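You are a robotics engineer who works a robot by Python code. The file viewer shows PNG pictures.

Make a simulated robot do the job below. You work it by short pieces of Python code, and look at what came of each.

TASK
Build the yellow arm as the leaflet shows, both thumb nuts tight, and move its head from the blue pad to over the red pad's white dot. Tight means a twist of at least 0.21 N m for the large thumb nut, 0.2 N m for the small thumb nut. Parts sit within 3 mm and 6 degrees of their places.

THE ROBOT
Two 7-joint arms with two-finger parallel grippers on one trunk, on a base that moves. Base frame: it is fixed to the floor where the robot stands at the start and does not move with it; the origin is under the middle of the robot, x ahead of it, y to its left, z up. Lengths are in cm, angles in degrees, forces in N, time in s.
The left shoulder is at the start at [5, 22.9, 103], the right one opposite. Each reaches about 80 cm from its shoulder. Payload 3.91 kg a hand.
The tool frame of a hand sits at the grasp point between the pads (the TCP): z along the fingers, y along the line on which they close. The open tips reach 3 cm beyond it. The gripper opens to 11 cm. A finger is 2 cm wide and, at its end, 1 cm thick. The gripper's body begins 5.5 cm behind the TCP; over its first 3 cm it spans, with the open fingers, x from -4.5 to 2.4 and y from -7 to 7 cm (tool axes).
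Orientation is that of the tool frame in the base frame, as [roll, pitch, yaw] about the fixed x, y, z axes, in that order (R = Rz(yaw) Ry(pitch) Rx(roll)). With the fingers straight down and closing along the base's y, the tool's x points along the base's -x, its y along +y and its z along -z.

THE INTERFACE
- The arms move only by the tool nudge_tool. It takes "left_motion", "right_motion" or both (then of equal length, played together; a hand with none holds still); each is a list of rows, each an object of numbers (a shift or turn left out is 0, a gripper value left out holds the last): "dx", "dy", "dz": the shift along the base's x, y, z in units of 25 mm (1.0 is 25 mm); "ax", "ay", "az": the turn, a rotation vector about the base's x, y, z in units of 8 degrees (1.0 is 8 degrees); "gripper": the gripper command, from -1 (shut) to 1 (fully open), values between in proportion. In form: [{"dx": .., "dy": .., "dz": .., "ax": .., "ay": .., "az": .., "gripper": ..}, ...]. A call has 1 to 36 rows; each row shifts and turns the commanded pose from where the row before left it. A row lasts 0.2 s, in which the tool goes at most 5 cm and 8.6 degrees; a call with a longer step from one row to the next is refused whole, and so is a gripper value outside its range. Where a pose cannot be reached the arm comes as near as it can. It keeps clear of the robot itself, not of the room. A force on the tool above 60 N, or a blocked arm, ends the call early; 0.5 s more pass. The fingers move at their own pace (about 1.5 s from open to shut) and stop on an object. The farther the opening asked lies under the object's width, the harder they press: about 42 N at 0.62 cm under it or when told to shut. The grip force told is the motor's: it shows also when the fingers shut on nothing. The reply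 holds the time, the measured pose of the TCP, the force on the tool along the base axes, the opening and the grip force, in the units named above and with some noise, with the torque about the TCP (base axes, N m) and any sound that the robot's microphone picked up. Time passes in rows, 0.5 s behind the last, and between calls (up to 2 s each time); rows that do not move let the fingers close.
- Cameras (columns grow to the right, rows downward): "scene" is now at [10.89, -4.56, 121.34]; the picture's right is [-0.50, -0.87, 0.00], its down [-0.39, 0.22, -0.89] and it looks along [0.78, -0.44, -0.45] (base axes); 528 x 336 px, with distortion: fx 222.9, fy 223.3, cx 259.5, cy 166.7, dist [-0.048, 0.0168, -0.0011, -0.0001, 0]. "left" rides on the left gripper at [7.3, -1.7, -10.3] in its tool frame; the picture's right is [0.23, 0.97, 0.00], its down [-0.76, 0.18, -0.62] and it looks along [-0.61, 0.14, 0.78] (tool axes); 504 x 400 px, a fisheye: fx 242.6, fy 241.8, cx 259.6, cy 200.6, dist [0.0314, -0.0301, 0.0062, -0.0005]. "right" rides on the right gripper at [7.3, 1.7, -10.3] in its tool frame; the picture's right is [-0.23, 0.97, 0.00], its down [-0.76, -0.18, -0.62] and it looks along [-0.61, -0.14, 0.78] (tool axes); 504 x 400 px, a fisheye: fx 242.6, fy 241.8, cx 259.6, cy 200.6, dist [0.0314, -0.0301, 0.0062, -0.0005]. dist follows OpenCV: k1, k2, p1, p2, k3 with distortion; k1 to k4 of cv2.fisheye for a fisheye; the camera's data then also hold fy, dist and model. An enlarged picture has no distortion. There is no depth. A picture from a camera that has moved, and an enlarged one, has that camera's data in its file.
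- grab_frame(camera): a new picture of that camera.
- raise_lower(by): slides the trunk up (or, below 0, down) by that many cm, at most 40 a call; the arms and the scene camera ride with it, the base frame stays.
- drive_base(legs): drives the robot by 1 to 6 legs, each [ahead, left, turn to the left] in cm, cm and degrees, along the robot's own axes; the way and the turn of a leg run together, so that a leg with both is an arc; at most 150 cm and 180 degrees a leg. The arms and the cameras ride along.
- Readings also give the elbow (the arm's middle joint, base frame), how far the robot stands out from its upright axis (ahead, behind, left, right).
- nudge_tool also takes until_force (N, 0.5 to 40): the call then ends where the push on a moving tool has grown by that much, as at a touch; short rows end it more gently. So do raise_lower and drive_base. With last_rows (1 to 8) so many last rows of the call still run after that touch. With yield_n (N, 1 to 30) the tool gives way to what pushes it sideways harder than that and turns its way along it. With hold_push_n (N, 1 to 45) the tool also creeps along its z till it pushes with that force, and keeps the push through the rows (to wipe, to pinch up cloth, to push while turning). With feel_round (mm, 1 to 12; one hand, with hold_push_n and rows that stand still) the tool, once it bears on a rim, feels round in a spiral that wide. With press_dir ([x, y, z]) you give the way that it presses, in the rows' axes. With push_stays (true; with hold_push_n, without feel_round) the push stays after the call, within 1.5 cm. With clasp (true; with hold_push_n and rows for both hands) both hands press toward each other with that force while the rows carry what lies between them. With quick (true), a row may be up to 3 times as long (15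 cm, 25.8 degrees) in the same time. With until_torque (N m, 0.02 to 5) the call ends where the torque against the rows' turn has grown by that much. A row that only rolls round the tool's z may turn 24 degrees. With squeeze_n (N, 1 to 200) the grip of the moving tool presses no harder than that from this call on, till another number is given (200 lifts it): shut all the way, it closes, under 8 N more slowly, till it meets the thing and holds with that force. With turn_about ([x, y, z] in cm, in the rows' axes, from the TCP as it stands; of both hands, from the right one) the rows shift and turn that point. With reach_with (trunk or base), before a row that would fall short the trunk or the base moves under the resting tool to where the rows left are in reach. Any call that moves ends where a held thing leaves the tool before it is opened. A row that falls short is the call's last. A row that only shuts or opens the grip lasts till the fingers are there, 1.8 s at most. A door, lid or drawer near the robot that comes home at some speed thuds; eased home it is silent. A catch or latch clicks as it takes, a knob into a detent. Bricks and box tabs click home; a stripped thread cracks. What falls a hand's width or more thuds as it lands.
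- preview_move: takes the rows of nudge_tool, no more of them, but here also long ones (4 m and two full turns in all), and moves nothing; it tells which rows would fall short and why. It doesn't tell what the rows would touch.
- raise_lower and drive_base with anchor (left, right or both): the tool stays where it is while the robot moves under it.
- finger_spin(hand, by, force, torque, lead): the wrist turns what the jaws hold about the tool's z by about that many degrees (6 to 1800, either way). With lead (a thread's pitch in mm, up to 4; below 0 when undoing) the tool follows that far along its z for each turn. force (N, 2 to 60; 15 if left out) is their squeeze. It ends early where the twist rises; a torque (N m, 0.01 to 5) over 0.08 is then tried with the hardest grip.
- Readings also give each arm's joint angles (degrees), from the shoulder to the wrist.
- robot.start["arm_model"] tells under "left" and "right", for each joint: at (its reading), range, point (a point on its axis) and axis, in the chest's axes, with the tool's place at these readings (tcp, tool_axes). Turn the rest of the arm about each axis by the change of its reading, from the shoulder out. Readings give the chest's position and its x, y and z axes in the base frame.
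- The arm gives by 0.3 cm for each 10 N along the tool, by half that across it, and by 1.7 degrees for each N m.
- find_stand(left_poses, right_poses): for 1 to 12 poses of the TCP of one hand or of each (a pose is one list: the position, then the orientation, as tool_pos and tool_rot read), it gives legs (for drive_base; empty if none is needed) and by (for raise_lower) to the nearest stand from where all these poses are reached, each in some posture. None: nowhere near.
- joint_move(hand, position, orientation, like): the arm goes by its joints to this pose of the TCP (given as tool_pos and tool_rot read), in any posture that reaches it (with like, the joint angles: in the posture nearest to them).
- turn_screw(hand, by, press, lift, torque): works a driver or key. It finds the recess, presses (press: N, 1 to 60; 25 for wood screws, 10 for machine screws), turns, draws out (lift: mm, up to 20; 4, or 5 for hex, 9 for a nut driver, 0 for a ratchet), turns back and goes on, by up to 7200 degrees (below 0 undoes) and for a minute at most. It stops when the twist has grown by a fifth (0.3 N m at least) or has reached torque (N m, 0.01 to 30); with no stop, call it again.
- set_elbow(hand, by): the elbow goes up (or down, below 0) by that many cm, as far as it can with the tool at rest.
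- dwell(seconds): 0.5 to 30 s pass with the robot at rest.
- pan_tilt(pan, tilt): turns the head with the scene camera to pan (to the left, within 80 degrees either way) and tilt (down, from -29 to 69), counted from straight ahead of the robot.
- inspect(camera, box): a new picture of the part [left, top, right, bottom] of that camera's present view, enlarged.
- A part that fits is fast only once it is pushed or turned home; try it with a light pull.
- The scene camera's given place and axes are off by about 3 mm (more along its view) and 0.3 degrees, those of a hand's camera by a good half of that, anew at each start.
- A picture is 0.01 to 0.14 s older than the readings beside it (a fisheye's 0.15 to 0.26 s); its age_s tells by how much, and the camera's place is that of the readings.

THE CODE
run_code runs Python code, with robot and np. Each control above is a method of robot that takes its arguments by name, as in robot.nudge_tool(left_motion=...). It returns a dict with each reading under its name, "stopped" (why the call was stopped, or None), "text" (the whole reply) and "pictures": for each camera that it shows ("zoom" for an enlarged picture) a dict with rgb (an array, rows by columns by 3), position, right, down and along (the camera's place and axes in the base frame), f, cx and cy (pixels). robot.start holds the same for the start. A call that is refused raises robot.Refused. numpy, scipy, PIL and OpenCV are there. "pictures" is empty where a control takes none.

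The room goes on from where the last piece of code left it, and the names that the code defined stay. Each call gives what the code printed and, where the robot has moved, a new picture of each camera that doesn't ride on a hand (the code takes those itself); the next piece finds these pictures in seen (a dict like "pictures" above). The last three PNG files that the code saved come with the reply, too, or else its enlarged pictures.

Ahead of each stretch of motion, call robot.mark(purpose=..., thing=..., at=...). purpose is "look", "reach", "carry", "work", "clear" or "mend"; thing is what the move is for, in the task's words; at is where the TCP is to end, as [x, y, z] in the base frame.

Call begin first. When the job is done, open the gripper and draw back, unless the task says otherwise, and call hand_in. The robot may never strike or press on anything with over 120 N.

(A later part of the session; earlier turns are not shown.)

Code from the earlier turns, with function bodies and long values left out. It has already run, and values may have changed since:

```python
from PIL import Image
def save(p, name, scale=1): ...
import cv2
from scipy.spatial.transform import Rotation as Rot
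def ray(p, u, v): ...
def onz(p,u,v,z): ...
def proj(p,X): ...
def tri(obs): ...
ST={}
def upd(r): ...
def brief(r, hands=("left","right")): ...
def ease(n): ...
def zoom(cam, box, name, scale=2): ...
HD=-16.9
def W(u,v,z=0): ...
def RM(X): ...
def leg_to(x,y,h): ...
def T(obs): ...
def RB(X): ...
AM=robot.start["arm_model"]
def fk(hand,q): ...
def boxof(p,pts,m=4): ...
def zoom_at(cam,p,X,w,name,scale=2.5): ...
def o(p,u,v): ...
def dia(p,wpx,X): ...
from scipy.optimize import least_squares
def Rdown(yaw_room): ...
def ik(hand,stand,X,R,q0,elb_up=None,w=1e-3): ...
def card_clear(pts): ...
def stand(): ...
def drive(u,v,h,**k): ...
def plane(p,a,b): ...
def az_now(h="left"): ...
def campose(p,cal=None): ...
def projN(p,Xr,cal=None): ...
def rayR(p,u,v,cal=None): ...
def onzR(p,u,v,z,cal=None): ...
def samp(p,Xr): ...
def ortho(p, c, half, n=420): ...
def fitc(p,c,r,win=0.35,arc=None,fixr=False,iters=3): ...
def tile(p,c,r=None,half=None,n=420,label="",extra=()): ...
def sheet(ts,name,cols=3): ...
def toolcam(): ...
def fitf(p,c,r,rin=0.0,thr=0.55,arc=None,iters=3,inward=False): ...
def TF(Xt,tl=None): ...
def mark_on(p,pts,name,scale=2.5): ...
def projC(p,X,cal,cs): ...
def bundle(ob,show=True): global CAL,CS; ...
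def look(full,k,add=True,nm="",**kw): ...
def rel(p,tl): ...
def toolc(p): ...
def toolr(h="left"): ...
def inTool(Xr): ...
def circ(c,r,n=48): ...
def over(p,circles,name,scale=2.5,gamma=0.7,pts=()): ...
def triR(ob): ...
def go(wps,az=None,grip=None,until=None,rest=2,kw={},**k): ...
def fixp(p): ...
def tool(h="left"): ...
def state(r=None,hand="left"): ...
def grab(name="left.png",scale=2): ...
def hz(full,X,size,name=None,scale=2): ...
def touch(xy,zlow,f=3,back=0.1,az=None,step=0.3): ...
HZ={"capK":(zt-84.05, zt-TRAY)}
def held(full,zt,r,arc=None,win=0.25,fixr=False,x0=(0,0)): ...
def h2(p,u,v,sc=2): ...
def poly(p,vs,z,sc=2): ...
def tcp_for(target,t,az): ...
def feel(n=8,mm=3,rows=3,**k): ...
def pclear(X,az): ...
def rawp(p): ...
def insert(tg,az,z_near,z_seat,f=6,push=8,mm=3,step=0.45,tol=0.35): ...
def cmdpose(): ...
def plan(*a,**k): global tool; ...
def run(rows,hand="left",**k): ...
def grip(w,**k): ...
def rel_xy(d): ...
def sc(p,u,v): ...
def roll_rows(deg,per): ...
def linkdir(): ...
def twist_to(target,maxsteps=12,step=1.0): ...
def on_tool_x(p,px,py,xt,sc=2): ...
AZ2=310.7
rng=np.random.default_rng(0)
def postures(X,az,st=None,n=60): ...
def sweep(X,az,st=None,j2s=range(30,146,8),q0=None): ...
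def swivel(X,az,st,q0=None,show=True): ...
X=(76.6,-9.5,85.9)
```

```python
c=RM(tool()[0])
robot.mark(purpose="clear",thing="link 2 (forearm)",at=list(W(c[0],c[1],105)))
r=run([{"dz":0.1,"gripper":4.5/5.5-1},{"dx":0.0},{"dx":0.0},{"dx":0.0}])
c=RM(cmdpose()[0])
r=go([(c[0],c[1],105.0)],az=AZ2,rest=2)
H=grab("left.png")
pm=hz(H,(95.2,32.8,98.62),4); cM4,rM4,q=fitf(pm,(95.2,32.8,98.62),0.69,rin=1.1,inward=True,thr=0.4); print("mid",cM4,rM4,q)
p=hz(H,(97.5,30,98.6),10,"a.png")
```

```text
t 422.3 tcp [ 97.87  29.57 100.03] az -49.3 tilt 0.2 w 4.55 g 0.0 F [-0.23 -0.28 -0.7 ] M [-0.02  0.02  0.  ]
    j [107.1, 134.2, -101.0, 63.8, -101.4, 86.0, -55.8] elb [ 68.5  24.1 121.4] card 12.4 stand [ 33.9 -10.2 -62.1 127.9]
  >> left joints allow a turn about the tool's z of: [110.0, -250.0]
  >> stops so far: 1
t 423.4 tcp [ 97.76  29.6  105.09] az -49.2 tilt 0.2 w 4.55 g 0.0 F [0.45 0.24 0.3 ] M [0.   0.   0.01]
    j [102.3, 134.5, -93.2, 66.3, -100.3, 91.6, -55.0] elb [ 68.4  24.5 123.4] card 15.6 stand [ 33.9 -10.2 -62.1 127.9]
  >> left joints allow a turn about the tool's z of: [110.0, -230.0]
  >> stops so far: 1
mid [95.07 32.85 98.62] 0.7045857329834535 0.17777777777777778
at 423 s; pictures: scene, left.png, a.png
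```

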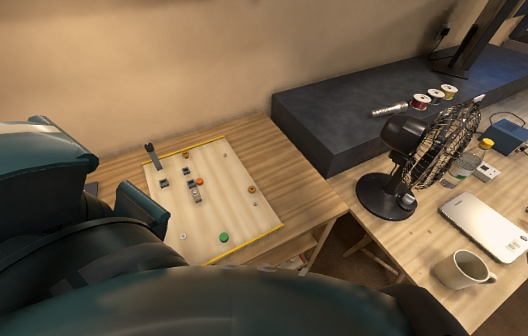

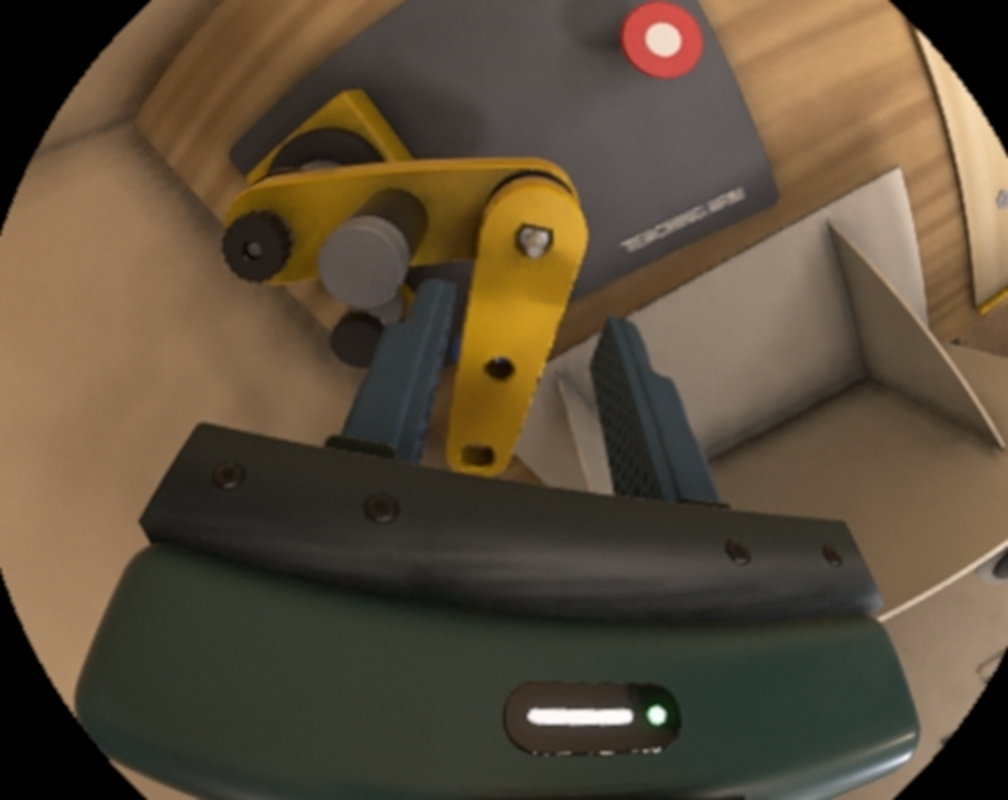

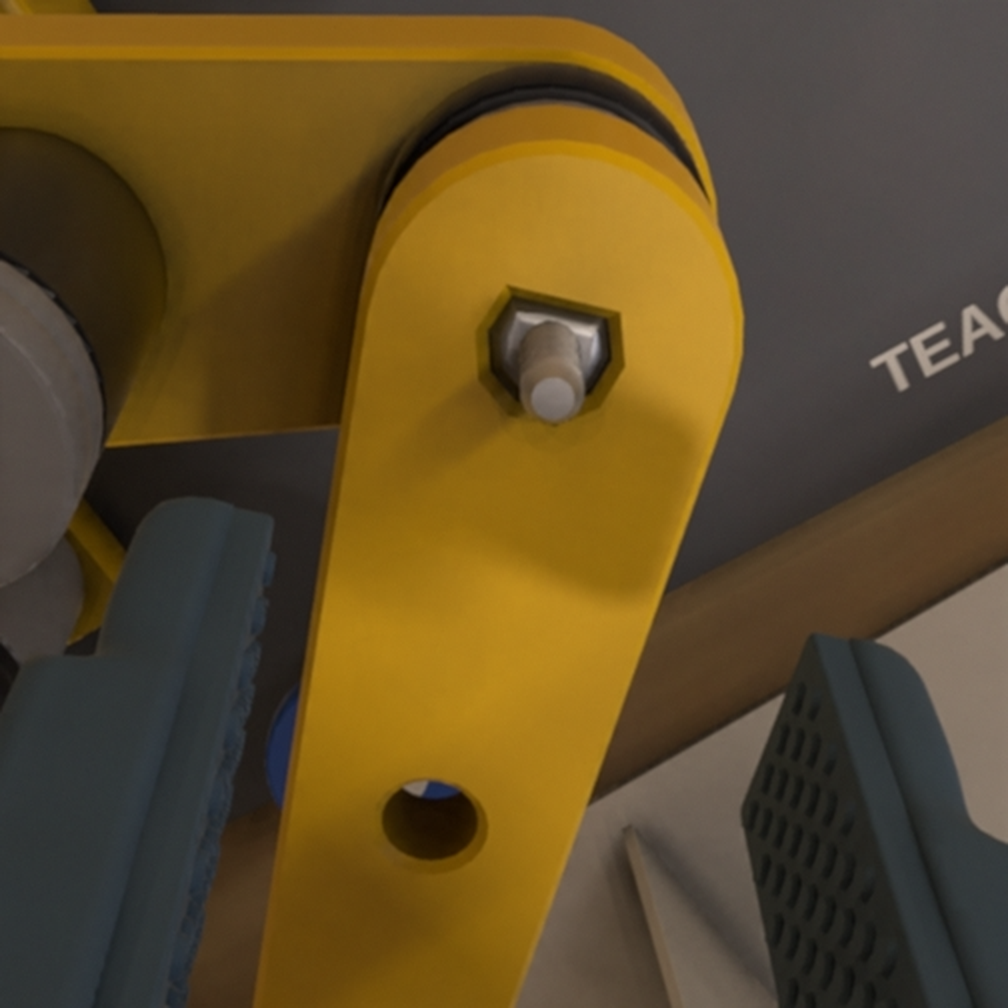

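```python
hc=poly(p,[(510,286),(477,331),(479,378),(505,410),(600,402),(624,365),(622,314)],98.62)
print(onzR(*h2(p,552,399),99.95))
robot.mark(purpose="reach",thing="small washer",at=list(W(76.62,-9.48,85.9)))
r=go([(97.3,20,107),(95,-4,104),(87,-12.5,97.5),(78.5,-11.5,93.5)],az=AZ2,grip=3.0,rest=3)
H=grab("left.png")
p,cw,rr,q=look(H,'washS',nm='wS hover'); over(p,[(cw,rr)],"a.png",scale=1.5)
```

```text
[98.91 28.39  0.75] [  -2.8   39.7   75.7  107.6 -172.2 -137.8  -99.3] [0.73 0.75 0.76 0.76 0.73 0.75 0.77]
[98.93 28.39 99.95]
t 428.5 tcp [ 78.52 -11.35  93.34] az -49.5 tilt 0.1 w 3.05 g 0.0 F [ 0.59 -0.55  1.1 ] M [0.03 0.01 0.02]
    j [91.5, 102.0, -130.0, 132.6, -118.6, 63.1, 50.6] elb [ 81.2  14.8 126.7] card 10.7 stand [ 33.9 -10.2 -62.1 128.2]
  >> left joints allow a turn about the tool's z of: [220.0, -120.0]
  >> stops so far: 1
washS [76.66 -9.4  83.06] r 0.957 q 0.92 off [0.04 0.08 0.  ]
at 429 s; pictures: scene, left.png, a.png
```

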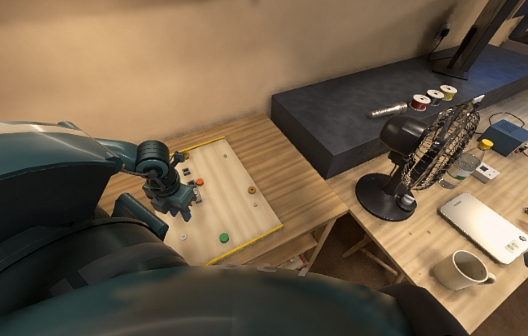

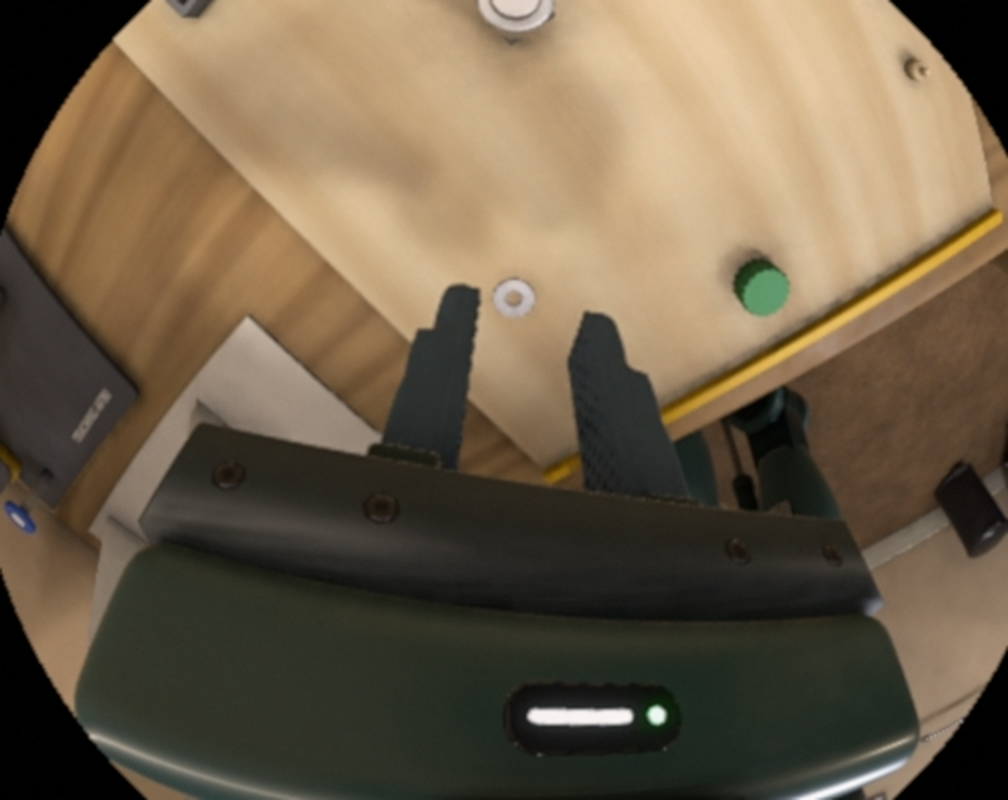

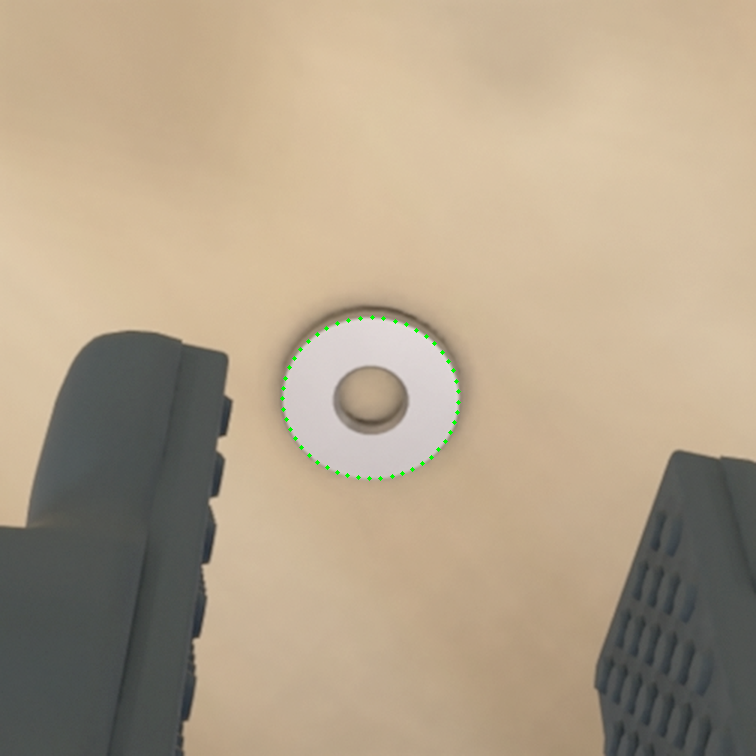

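```python
S=robot.inspect(camera="scene",box=[80,100,220,240])["pictures"]["zoom"]
_,_,pts=fk('left',ST["left_joint angles"]); Rc=np.array(ST["chest axes"]).T; cc=np.array(ST["chest position"]); pts=np.array([RM(cc+Rc@k) for k in pts]); print(pts)
def pj(p,X):
    d=W(*X)-np.array(p['position']); x,y,z=d@np.array(p['right']),d@np.array(p['down']),d@np.array(p['along']); return p['cx']+p['f']*x/z,p['cy']+p['f']*y/z,z
im=np.array(Image.fromarray(S['rgb']).resize((S['rgb'].shape[1]*2,S['rgb'].shape[0]*2),Image.LANCZOS)); im=(255*(im/255.)**0.6).astype(np.uint8)
for t in np.linspace(0.3,1,8):
    X=pts[3]+(pts[5]-pts[3])*t; u,v,z=pj(S,X); cv2.circle(im,(int(2*u),int(2*v)),int(2*S['f']*4/z),(0,255,0),1); cv2.circle(im,(int(2*u),int(2*v)),3,(0,255,0),-1)
u,v,z=pj(S,(80.7,2.9,108.1)); print(u,v,z); cv2.circle(im,(int(2*u),int(2*v)),6,(255,0,0),-1)
Image.fromarray(im).save("a.png")
print(robot.preview_move(left_motion=plan([(76.66,-9.4,89),(76.66,-9.4,85.9)],AZ2))["text"])
```

```text
[[ 50.82  -6.9  128.21]
 [ 56.52  -3.9  128.21]
 [ 63.67   2.04 128.16]
 [ 81.35  14.7  126.79]
 [ 81.68   6.41 121.57]
 [ 78.53 -11.48 112.3 ]
 [ 78.53 -11.47 106.8 ]]
107.18720488959701 215.44636011127847 43.16928603433997
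every row is in reach
at 429 s; pictures: scene, a.png
```

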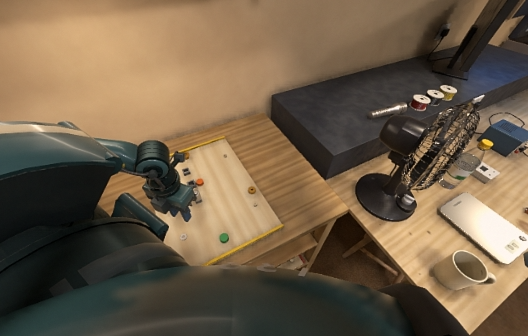

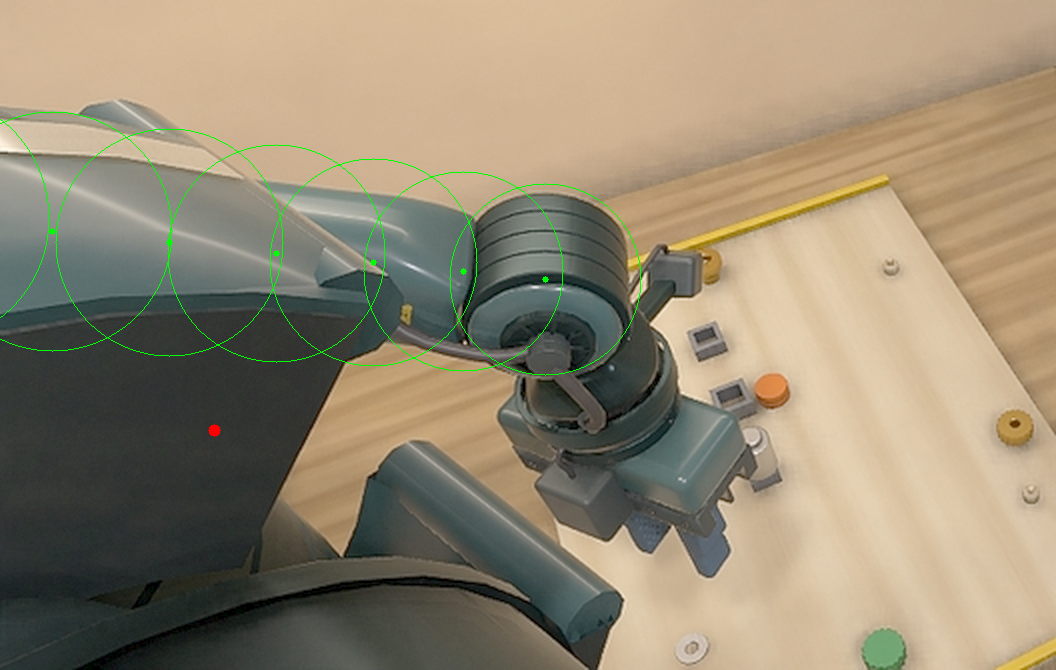

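```python
r=go([(77.2,-9.95,90),(76.66,-9.4,87.2)],az=AZ2,grip=2.9,rest=2,vmax=2.0)
H=grab("left.png")
p,cw,rr,q=look(H,'washS',nm='wS low'); over(p,[(cw,rr)],"a.png",scale=1.5); print(inTool(cw))
```

```text
t 430.2 tcp [76.66 -9.4  87.29] az -49.5 tilt 0.1 w 2.95 g 0.1 F [-1.02 -0.42  0.1 ] M [0.   0.03 0.01]
    j [79.8, 92.9, -136.0, 127.5, -131.8, 48.4, 63.6] elb [ 83.7  11.1 127.3] card 7.8 stand [ 33.9 -10.2 -62.1 128.5]
  >> left joints allow a turn about the tool's z of: [230.0, -110.0]
  >> stops so far: 1
washS [76.62 -9.44 83.06] r 0.995 q 0.56 off [-0.    0.04  0.  ]
[0.01 0.07 4.23]
at 430 s; pictures: scene, left.png, a.png
```

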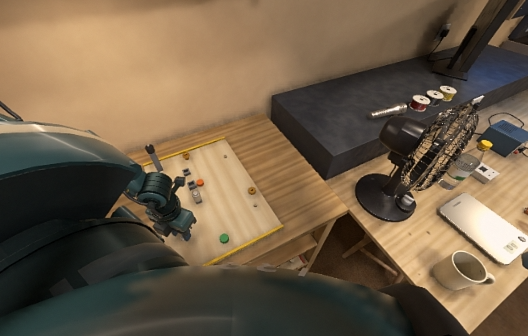

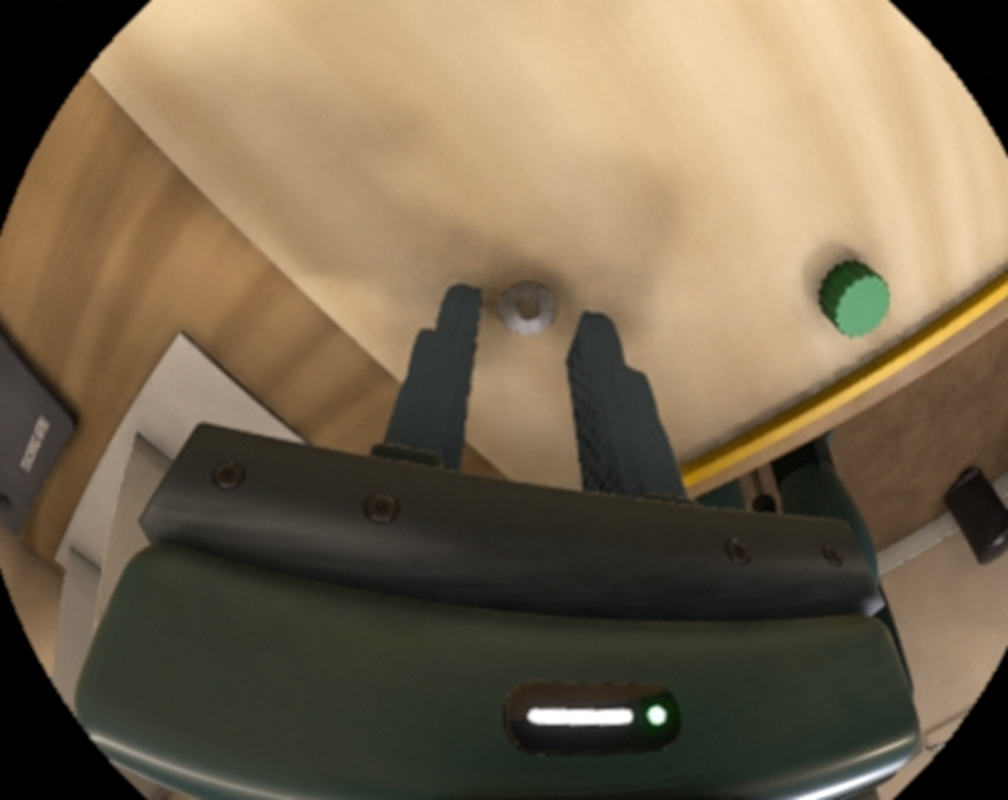

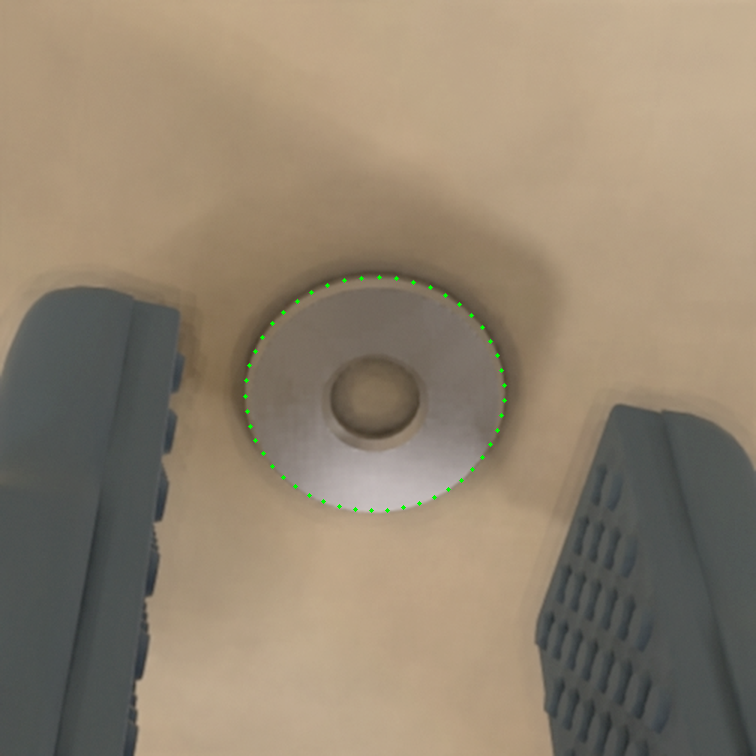

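```python
tg=rel_xy((-0.03,-0.02))
r=touch(tg,85.5,f=2.5,back=0.02,az=AZ2,step=0.25)
z_t=RM(tool()[0])[2]
r=grip(0,squeeze_n=15)
H=grab("left.png"); p=hz(H,TF([0,0,2.85]),3.2,"a.png")
```

```text
t 433.8 tcp [76.55 -9.36 85.94] az -49.5 tilt 0.1 w 2.95 g 0.1 F [ 0.59 -0.55  1.  ] M [-0.03  0.    0.01]
    j [77.9, 89.8, -136.8, 125.6, -134.0, 46.0, 67.2] elb [ 84.4   9.6 126.9] card 7.4 stand [ 33.9 -10.2 -62.1 128.5]
  >> left joints allow a turn about the tool's z of: [240.0, -100.0]
  >> a touch in row 9; it went on from row 11
  >> stops so far: 1
t 435.1 tcp [76.53 -9.36 85.94] az -49.5 tilt 0.1 w 1.92 g 11.8 F [ 0.85  0.99 -0.3 ] M [-0.01  0.01  0.01]
    j [77.9, 89.8, -136.8, 125.6, -133.9, 46.1, 67.2] elb [ 84.4   9.6 126.9] card 7.4 stand [ 33.9 -10.2 -62.1 128.5]
  >> left joints allow a turn about the tool's z of: [240.0, -100.0]
  >> stops so far: 1
at 435 s; pictures: scene, left.png, a.png
```

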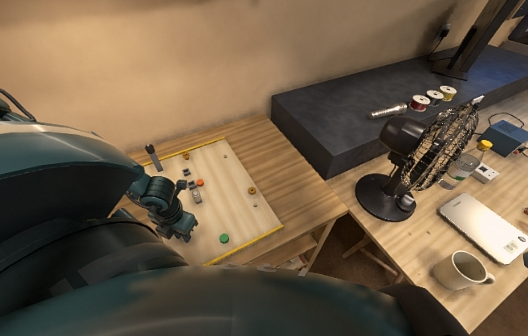

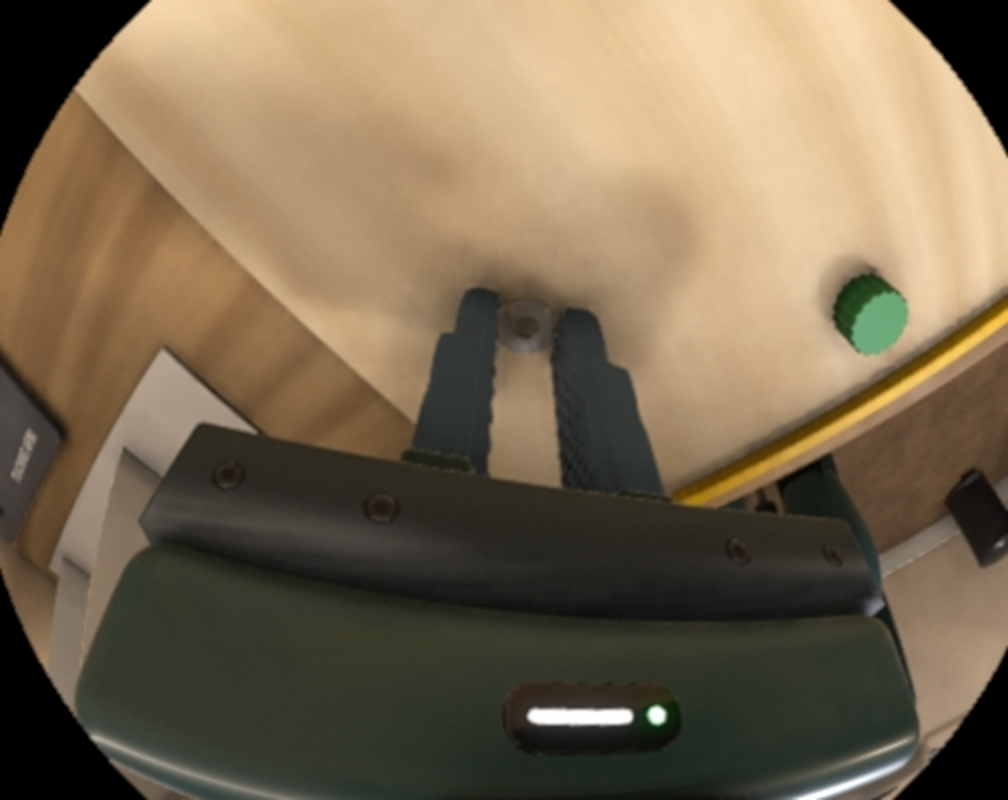

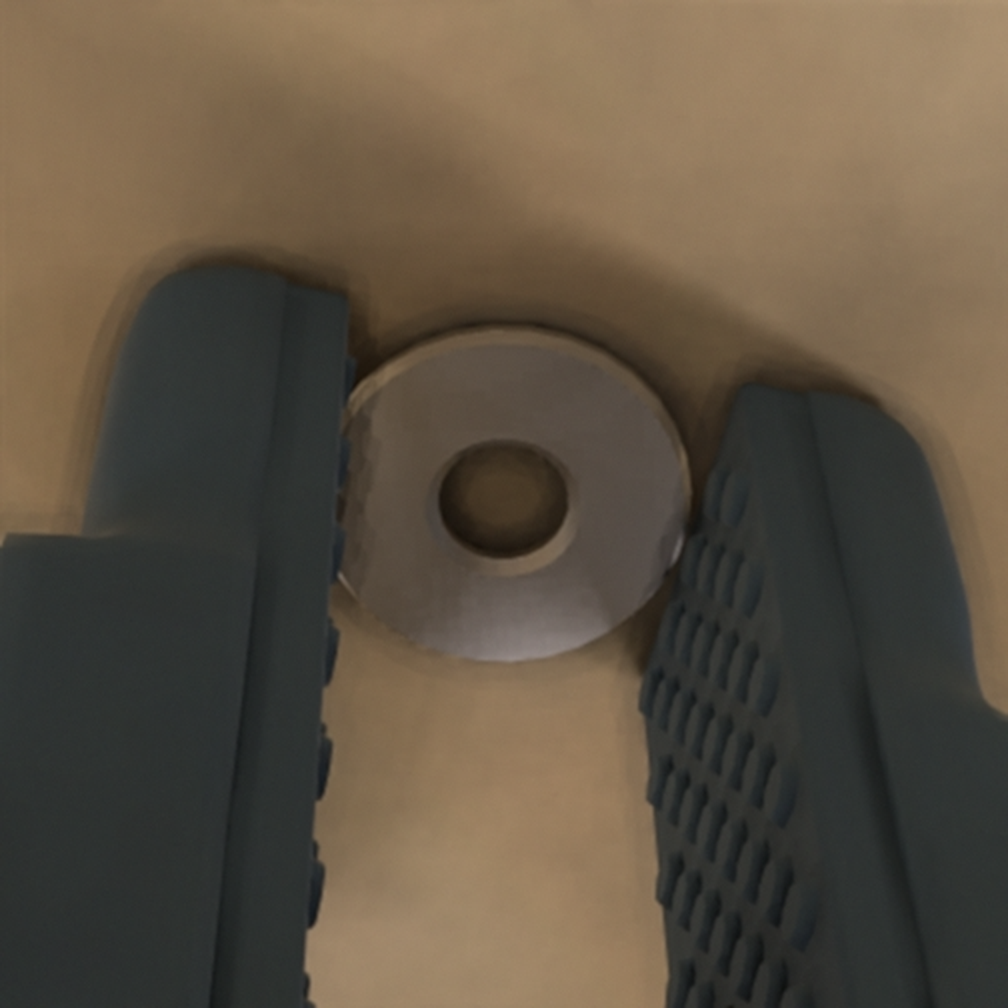

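```python
HZ['washS']=(z_t-83.06,z_t-82.9); print(HZ['washS'])
PIN=np.array([98.92,28.4])
robot.mark(purpose="carry",thing="small washer",at=list(W(PIN[0],PIN[1],101.7)))
c=RM(cmdpose()[0])
r=go([(c[0],c[1],88.5)],az=AZ2,rest=1,vmax=1.2)
H=grab(None); p,cc,rr,t_w=held(H,HZ['washS'][0],0.96,win=0.15,arc=[(AZ2+120,AZ2+240),(AZ2-50,AZ2+50)]); over(p,[(cc,rr)],"b.png",scale=1.5)
if abs(ST['left_width']-1.92)<0.08 and abs(rr-0.96)<0.06:
    tg=tcp_for(PIN,t_w,AZ2)
    r=go([(79.5,-12,93.5),(88,-12.5,99),(95.5,-3,105),(98.2,18,107),(tg[0],tg[1],104.6)],az=AZ2,rest=3)
    H=grab("left.png"); p=hz(H,(PIN[0],PIN[1],100),6,"a.png")
```

```text
(2.8799999999999955, 3.039999999999992)
t 436.3 tcp [76.5  -9.53 88.5 ] az -49.0 tilt 0.4 w 1.92 g 12.3 F [-0.04 -0.22 -0.6 ] M [ 0.01 -0.01  0.01]
    j [71.3, 94.8, -125.6, 129.6, -130.3, 49.7, 62.7] elb [ 83.5  11.5 127.9] card 8.4 stand [ 33.9 -10.2 -62.1 128.5]
  >> left joints allow a turn about the tool's z of: [230.0, -110.0]
  >> stops so far: 1
held [ 0.03 -0.01  2.88] r 0.954 q 0.92
t 442.1 tcp [ 98.83  28.42 104.51] az -49.0 tilt 0.1 w 1.92 g 11.7 F [ 0.59 -0.24  0.5 ] M [ 0.06  0.04 -0.01]
    j [89.5, 131.6, -97.8, 65.8, -86.4, 82.7, -52.8] elb [ 69.2  24.5 127.2] card 17.6 stand [ 33.9 -10.2 -62.1 127.4]
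  >> left joints allow a turn about the tool's z of: [120.0, -220.0]
  >> stops so far: 1
at 442 s; pictures: scene, b.png, left.png, a.png
```

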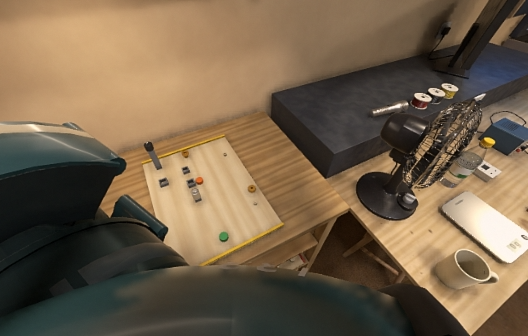

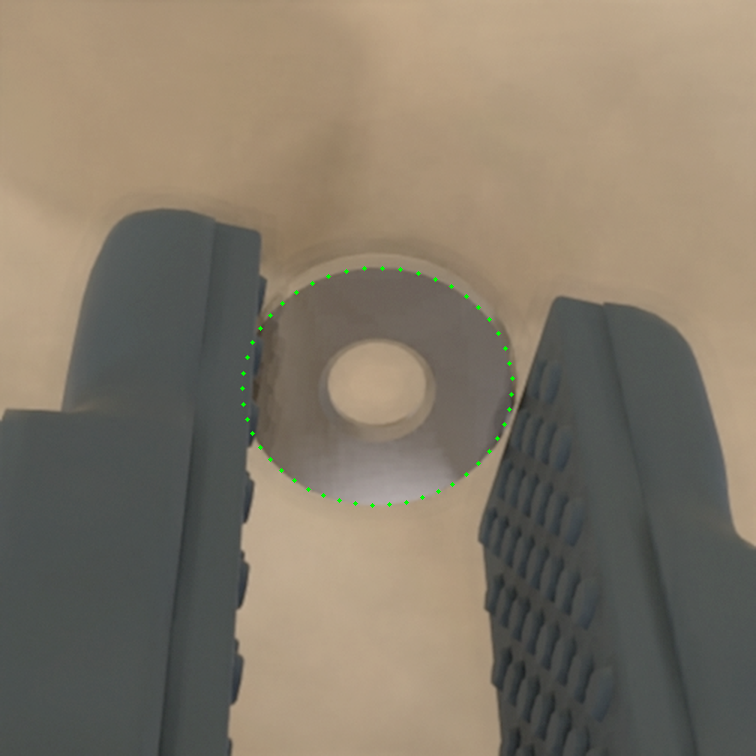

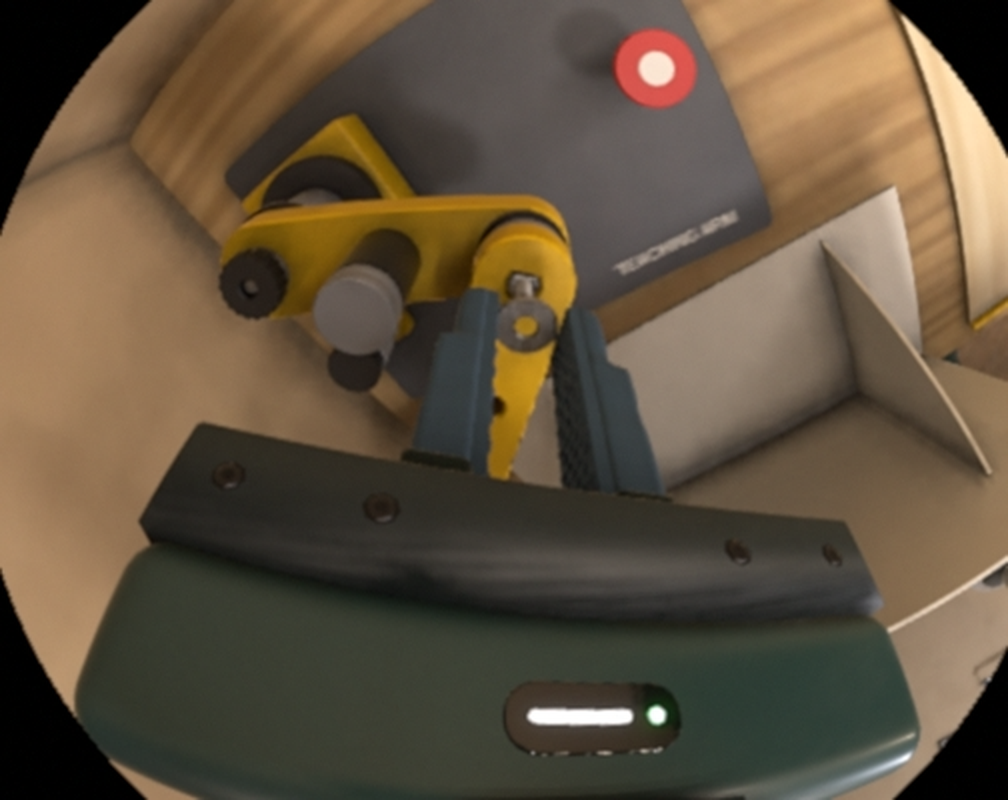

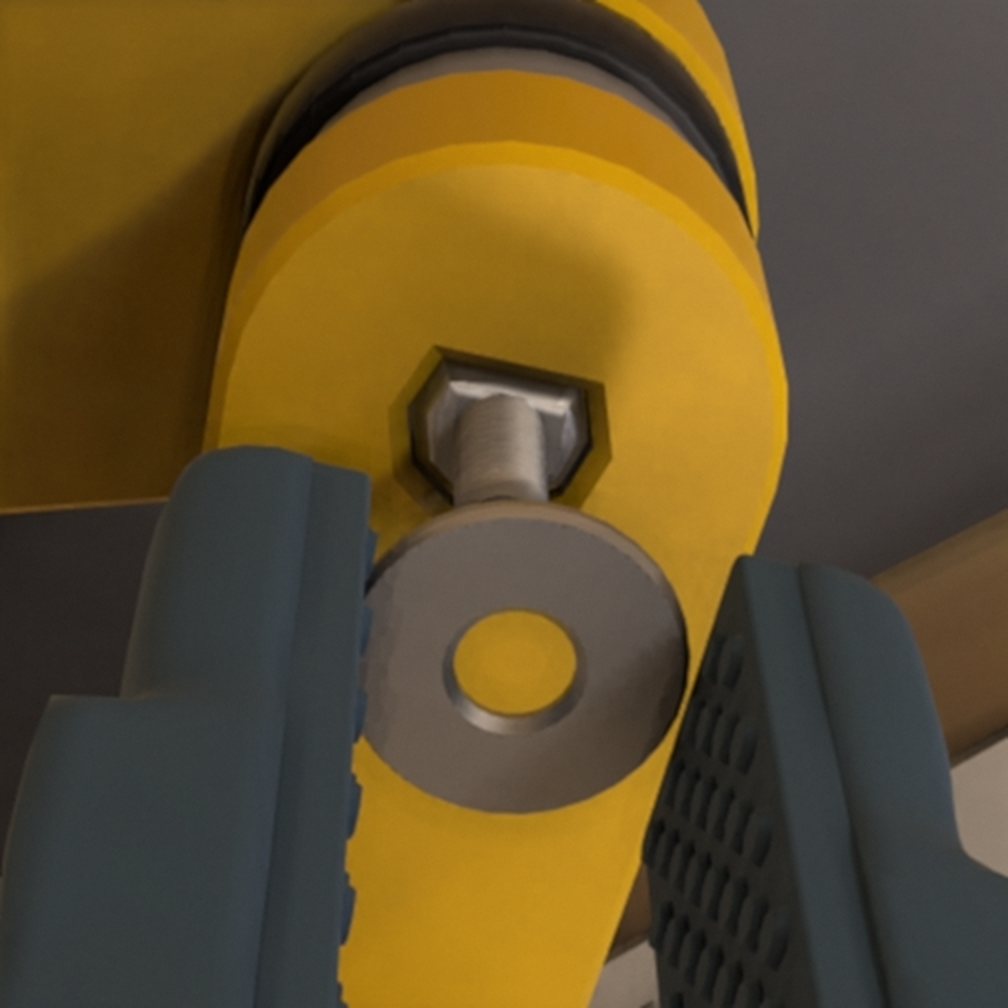

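```python
hc=poly(p,[(436,346),(389,406),(393,470),(611,457),(605,383)],98.62)
pw,cc,rr,t_w=held(H,HZ['washS'][0],0.96,win=0.12,arc=[(AZ2+110,AZ2+250),(AZ2-60,AZ2+60)])
cE,rE,q=fitc(p,(hc[0],hc[1],98.62),1.8,win=0.1,arc=[(AZ2-80,AZ2+80)]); print(cE,rE,q)
print(hc[:2]-cc[:2], cE[:2]-cc[:2], RM(cmdpose()[0]),RM(tool()[0]))
over(p,[(cE,rE),((hc[0],hc[1],98.62),0.76),(cc,rr)],"a.png",scale=2)
```

```text
[98.93 28.42  0.75] [  -1.5   38.5   73.2 -137.8  -97.6] [0.74 0.76 0.75 0.74 0.76]
held [ 0.09 -0.02  2.88] r 1.000 q 0.92
[98.85 28.46 98.62] 1.8635642910986006 0.8148148148148148
[0.03 0.05] [-0.05  0.09] [ 98.87  28.42 104.56] [ 98.83  28.42 104.51]
at 442 s; pictures: a.png
```

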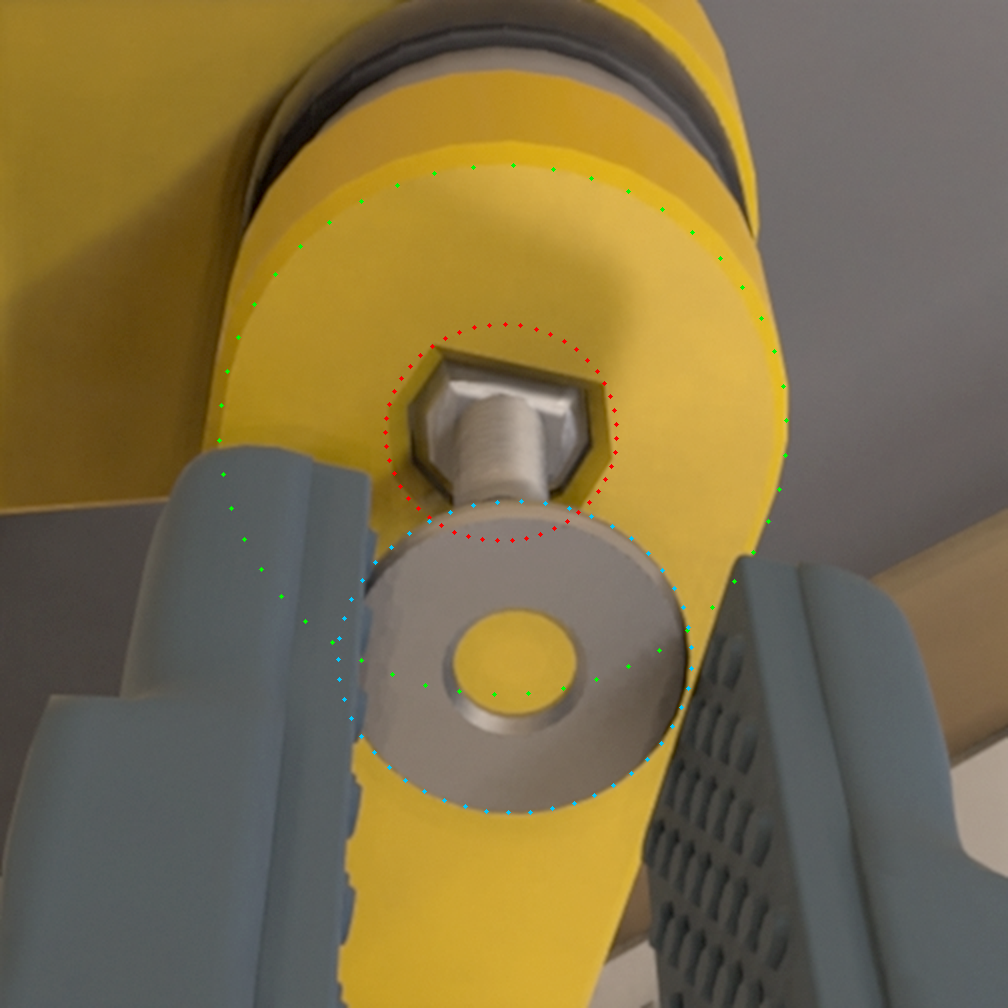

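```python
t_w=np.array([0.03,-0.01,2.88])
tg=rel_xy((0.04,0.01))
r=go([(tg[0],tg[1],103.3)],az=AZ2,vmax=0.5,rest=2)
H=grab(None); p=hz(H,(PIN[0],PIN[1],100),4,"b.png")
d=np.array([98.93,28.42])-TF(t_w)[:2]; print(d)
if np.linalg.norm(d)<0.2:
    tg=rel_xy(d*0.8)
    r=go([(tg[0],tg[1],103.1),(tg[0],tg[1],101.3)],az=AZ2,vmax=0.25,until=3)
    H=grab("left.png"); p=hz(H,(PIN[0],PIN[1],99),4.5,"a.png")
```

```text
t 443.4 tcp [ 98.97  28.42 103.3 ] az -49.0 tilt 0.1 w 1.92 g 12.3 F [ 0.52  0.37 -0.5 ] M [ 0.01 -0.01 -0.01]
    j [90.8, 131.1, -100.3, 65.1, -86.4, 81.0, -52.9] elb [ 69.4  24.4 126.8] card 16.7 stand [ 33.9 -10.2 -62.1 127.4]
  >> left joints allow a turn about the tool's z of: [110.0, -220.0]
  >> stops so far: 1
[-0.07  0.01]
t 445.3 tcp [ 98.91  28.23 102.68] az -49.5 tilt 0.2 w 1.92 g 12.1 F [-0.37  0.2   0.3 ] M [ 0.04  0.02 -0.04]
    j [91.2, 131.0, -101.3, 65.2, -86.4, 80.2, -53.3] elb [ 69.9  24.4 126.6] card 16.4 stand [ 33.9 -10.2 -62.1 127.4]
  >> left joints allow a turn about the tool's z of: [110.0, -230.0]
  >> stops so far: 1
  >> stopped in row 7 (left hand): the force on the tool changed by as much as was asked; the commanded pose now lies on the row's line, as far along as the tool got
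at 445 s; pictures: scene, b.png, left.png, a.png
```

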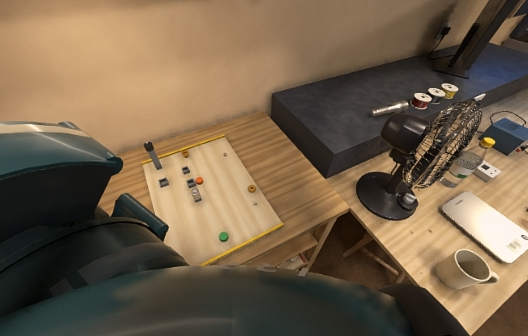

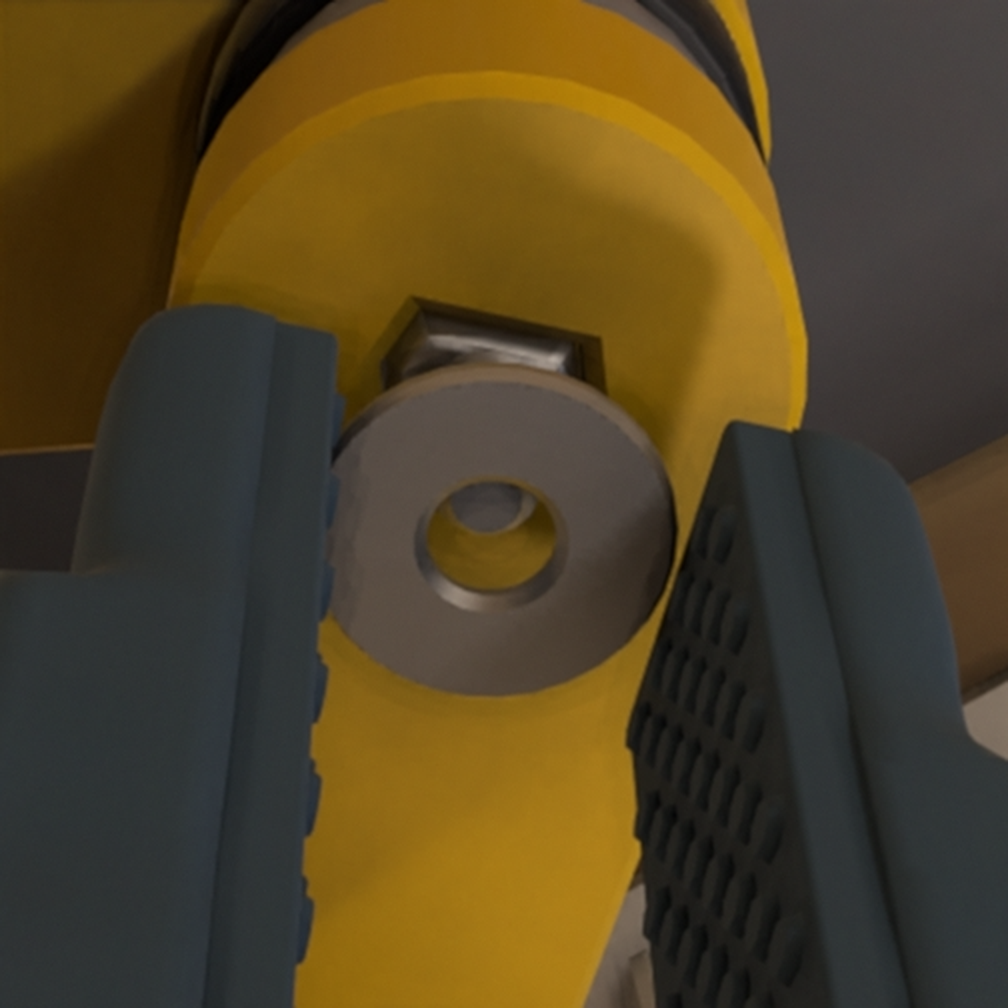

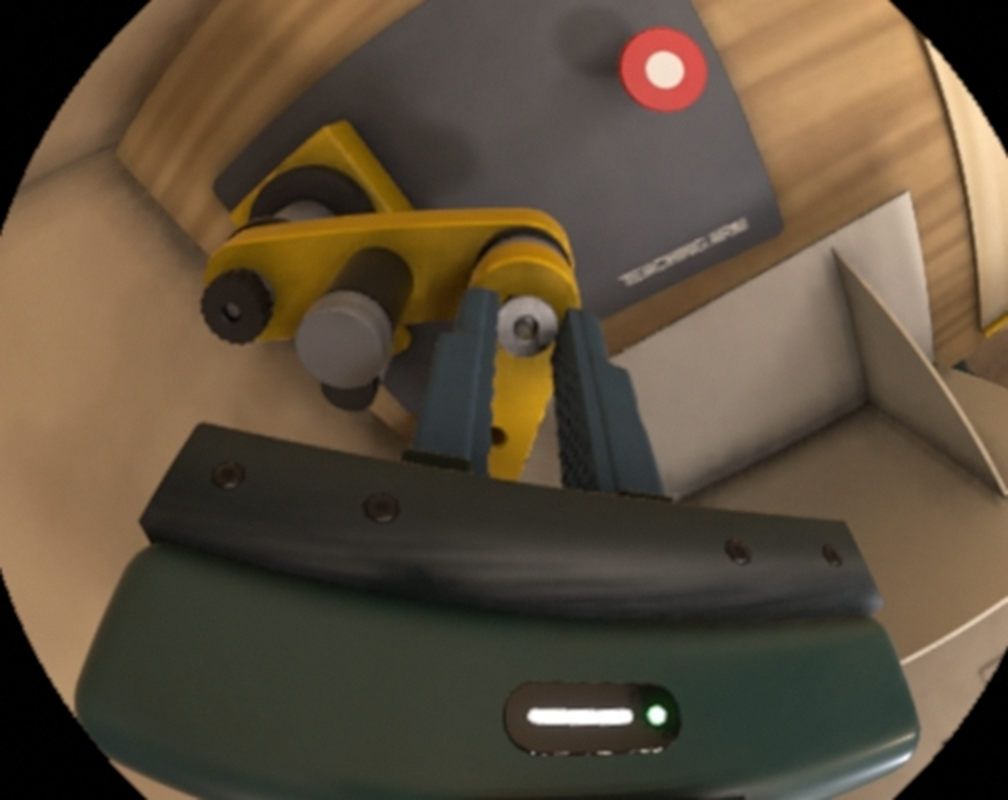

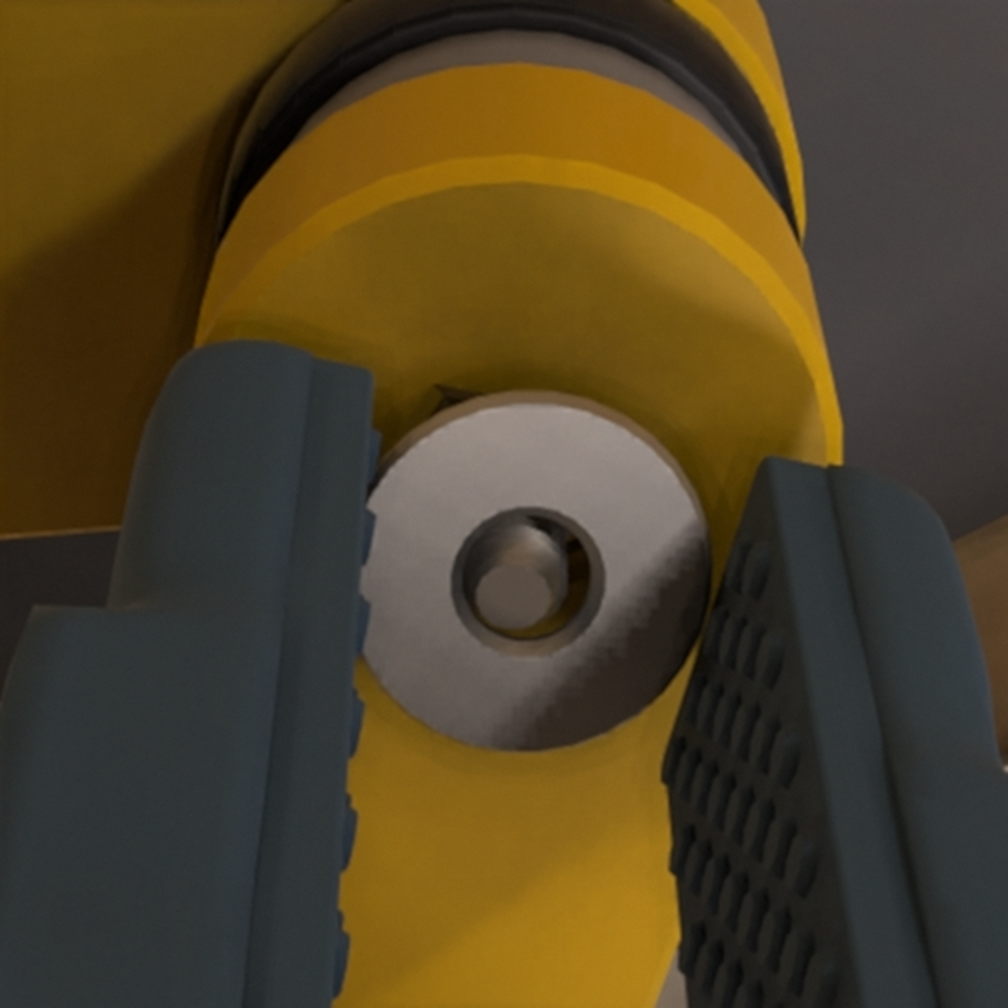

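```python
tg=rel_xy((-0.01,0.17))
r=go([(tg[0],tg[1],102.7)],az=AZ2,rest=1,nmin=1)
r=go([(tg[0],tg[1],101.3)],az=AZ2,vmax=0.2,until=4)
H=grab("left.png"); p=hz(H,(PIN[0],PIN[1],99),4.5,"a.png")
```

```text
t 446.3 tcp [ 98.93  28.53 102.72] az -49.3 tilt 0.2 w 1.92 g 12.0 F [ 1.04 -1.36  0.5 ] M [-0.04  0.01  0.  ]
    j [91.3, 130.8, -101.2, 64.1, -86.0, 80.6, -53.9] elb [ 69.5  24.5 126.7] card 16.4 stand [ 33.9 -10.2 -62.1 127.4]
  >> left joints allow a turn about the tool's z of: [110.0, -230.0]
  >> stops so far: 1
t 448.7 tcp [ 98.91  28.56 101.56] az -49.3 tilt 0.3 w 1.92 g 12.3 F [-0.42 -2.74  1.3 ] M [-0.09  0.03  0.01]
    j [92.4, 130.5, -103.4, 63.5, -85.9, 79.2, -54.2] elb [ 70.   24.4 126.2] card 15.7 stand [ 33.9 -10.2 -62.1 127.4]
  >> left joints allow a turn about the tool's z of: [110.0, -230.0]
  >> stops so far: 1
  >> stopped in row 9 (left hand): the force on the tool changed by as much as was asked; the commanded pose now lies on the row's line, as far along as the tool got
at 449 s; pictures: scene, left.png, a.png
```

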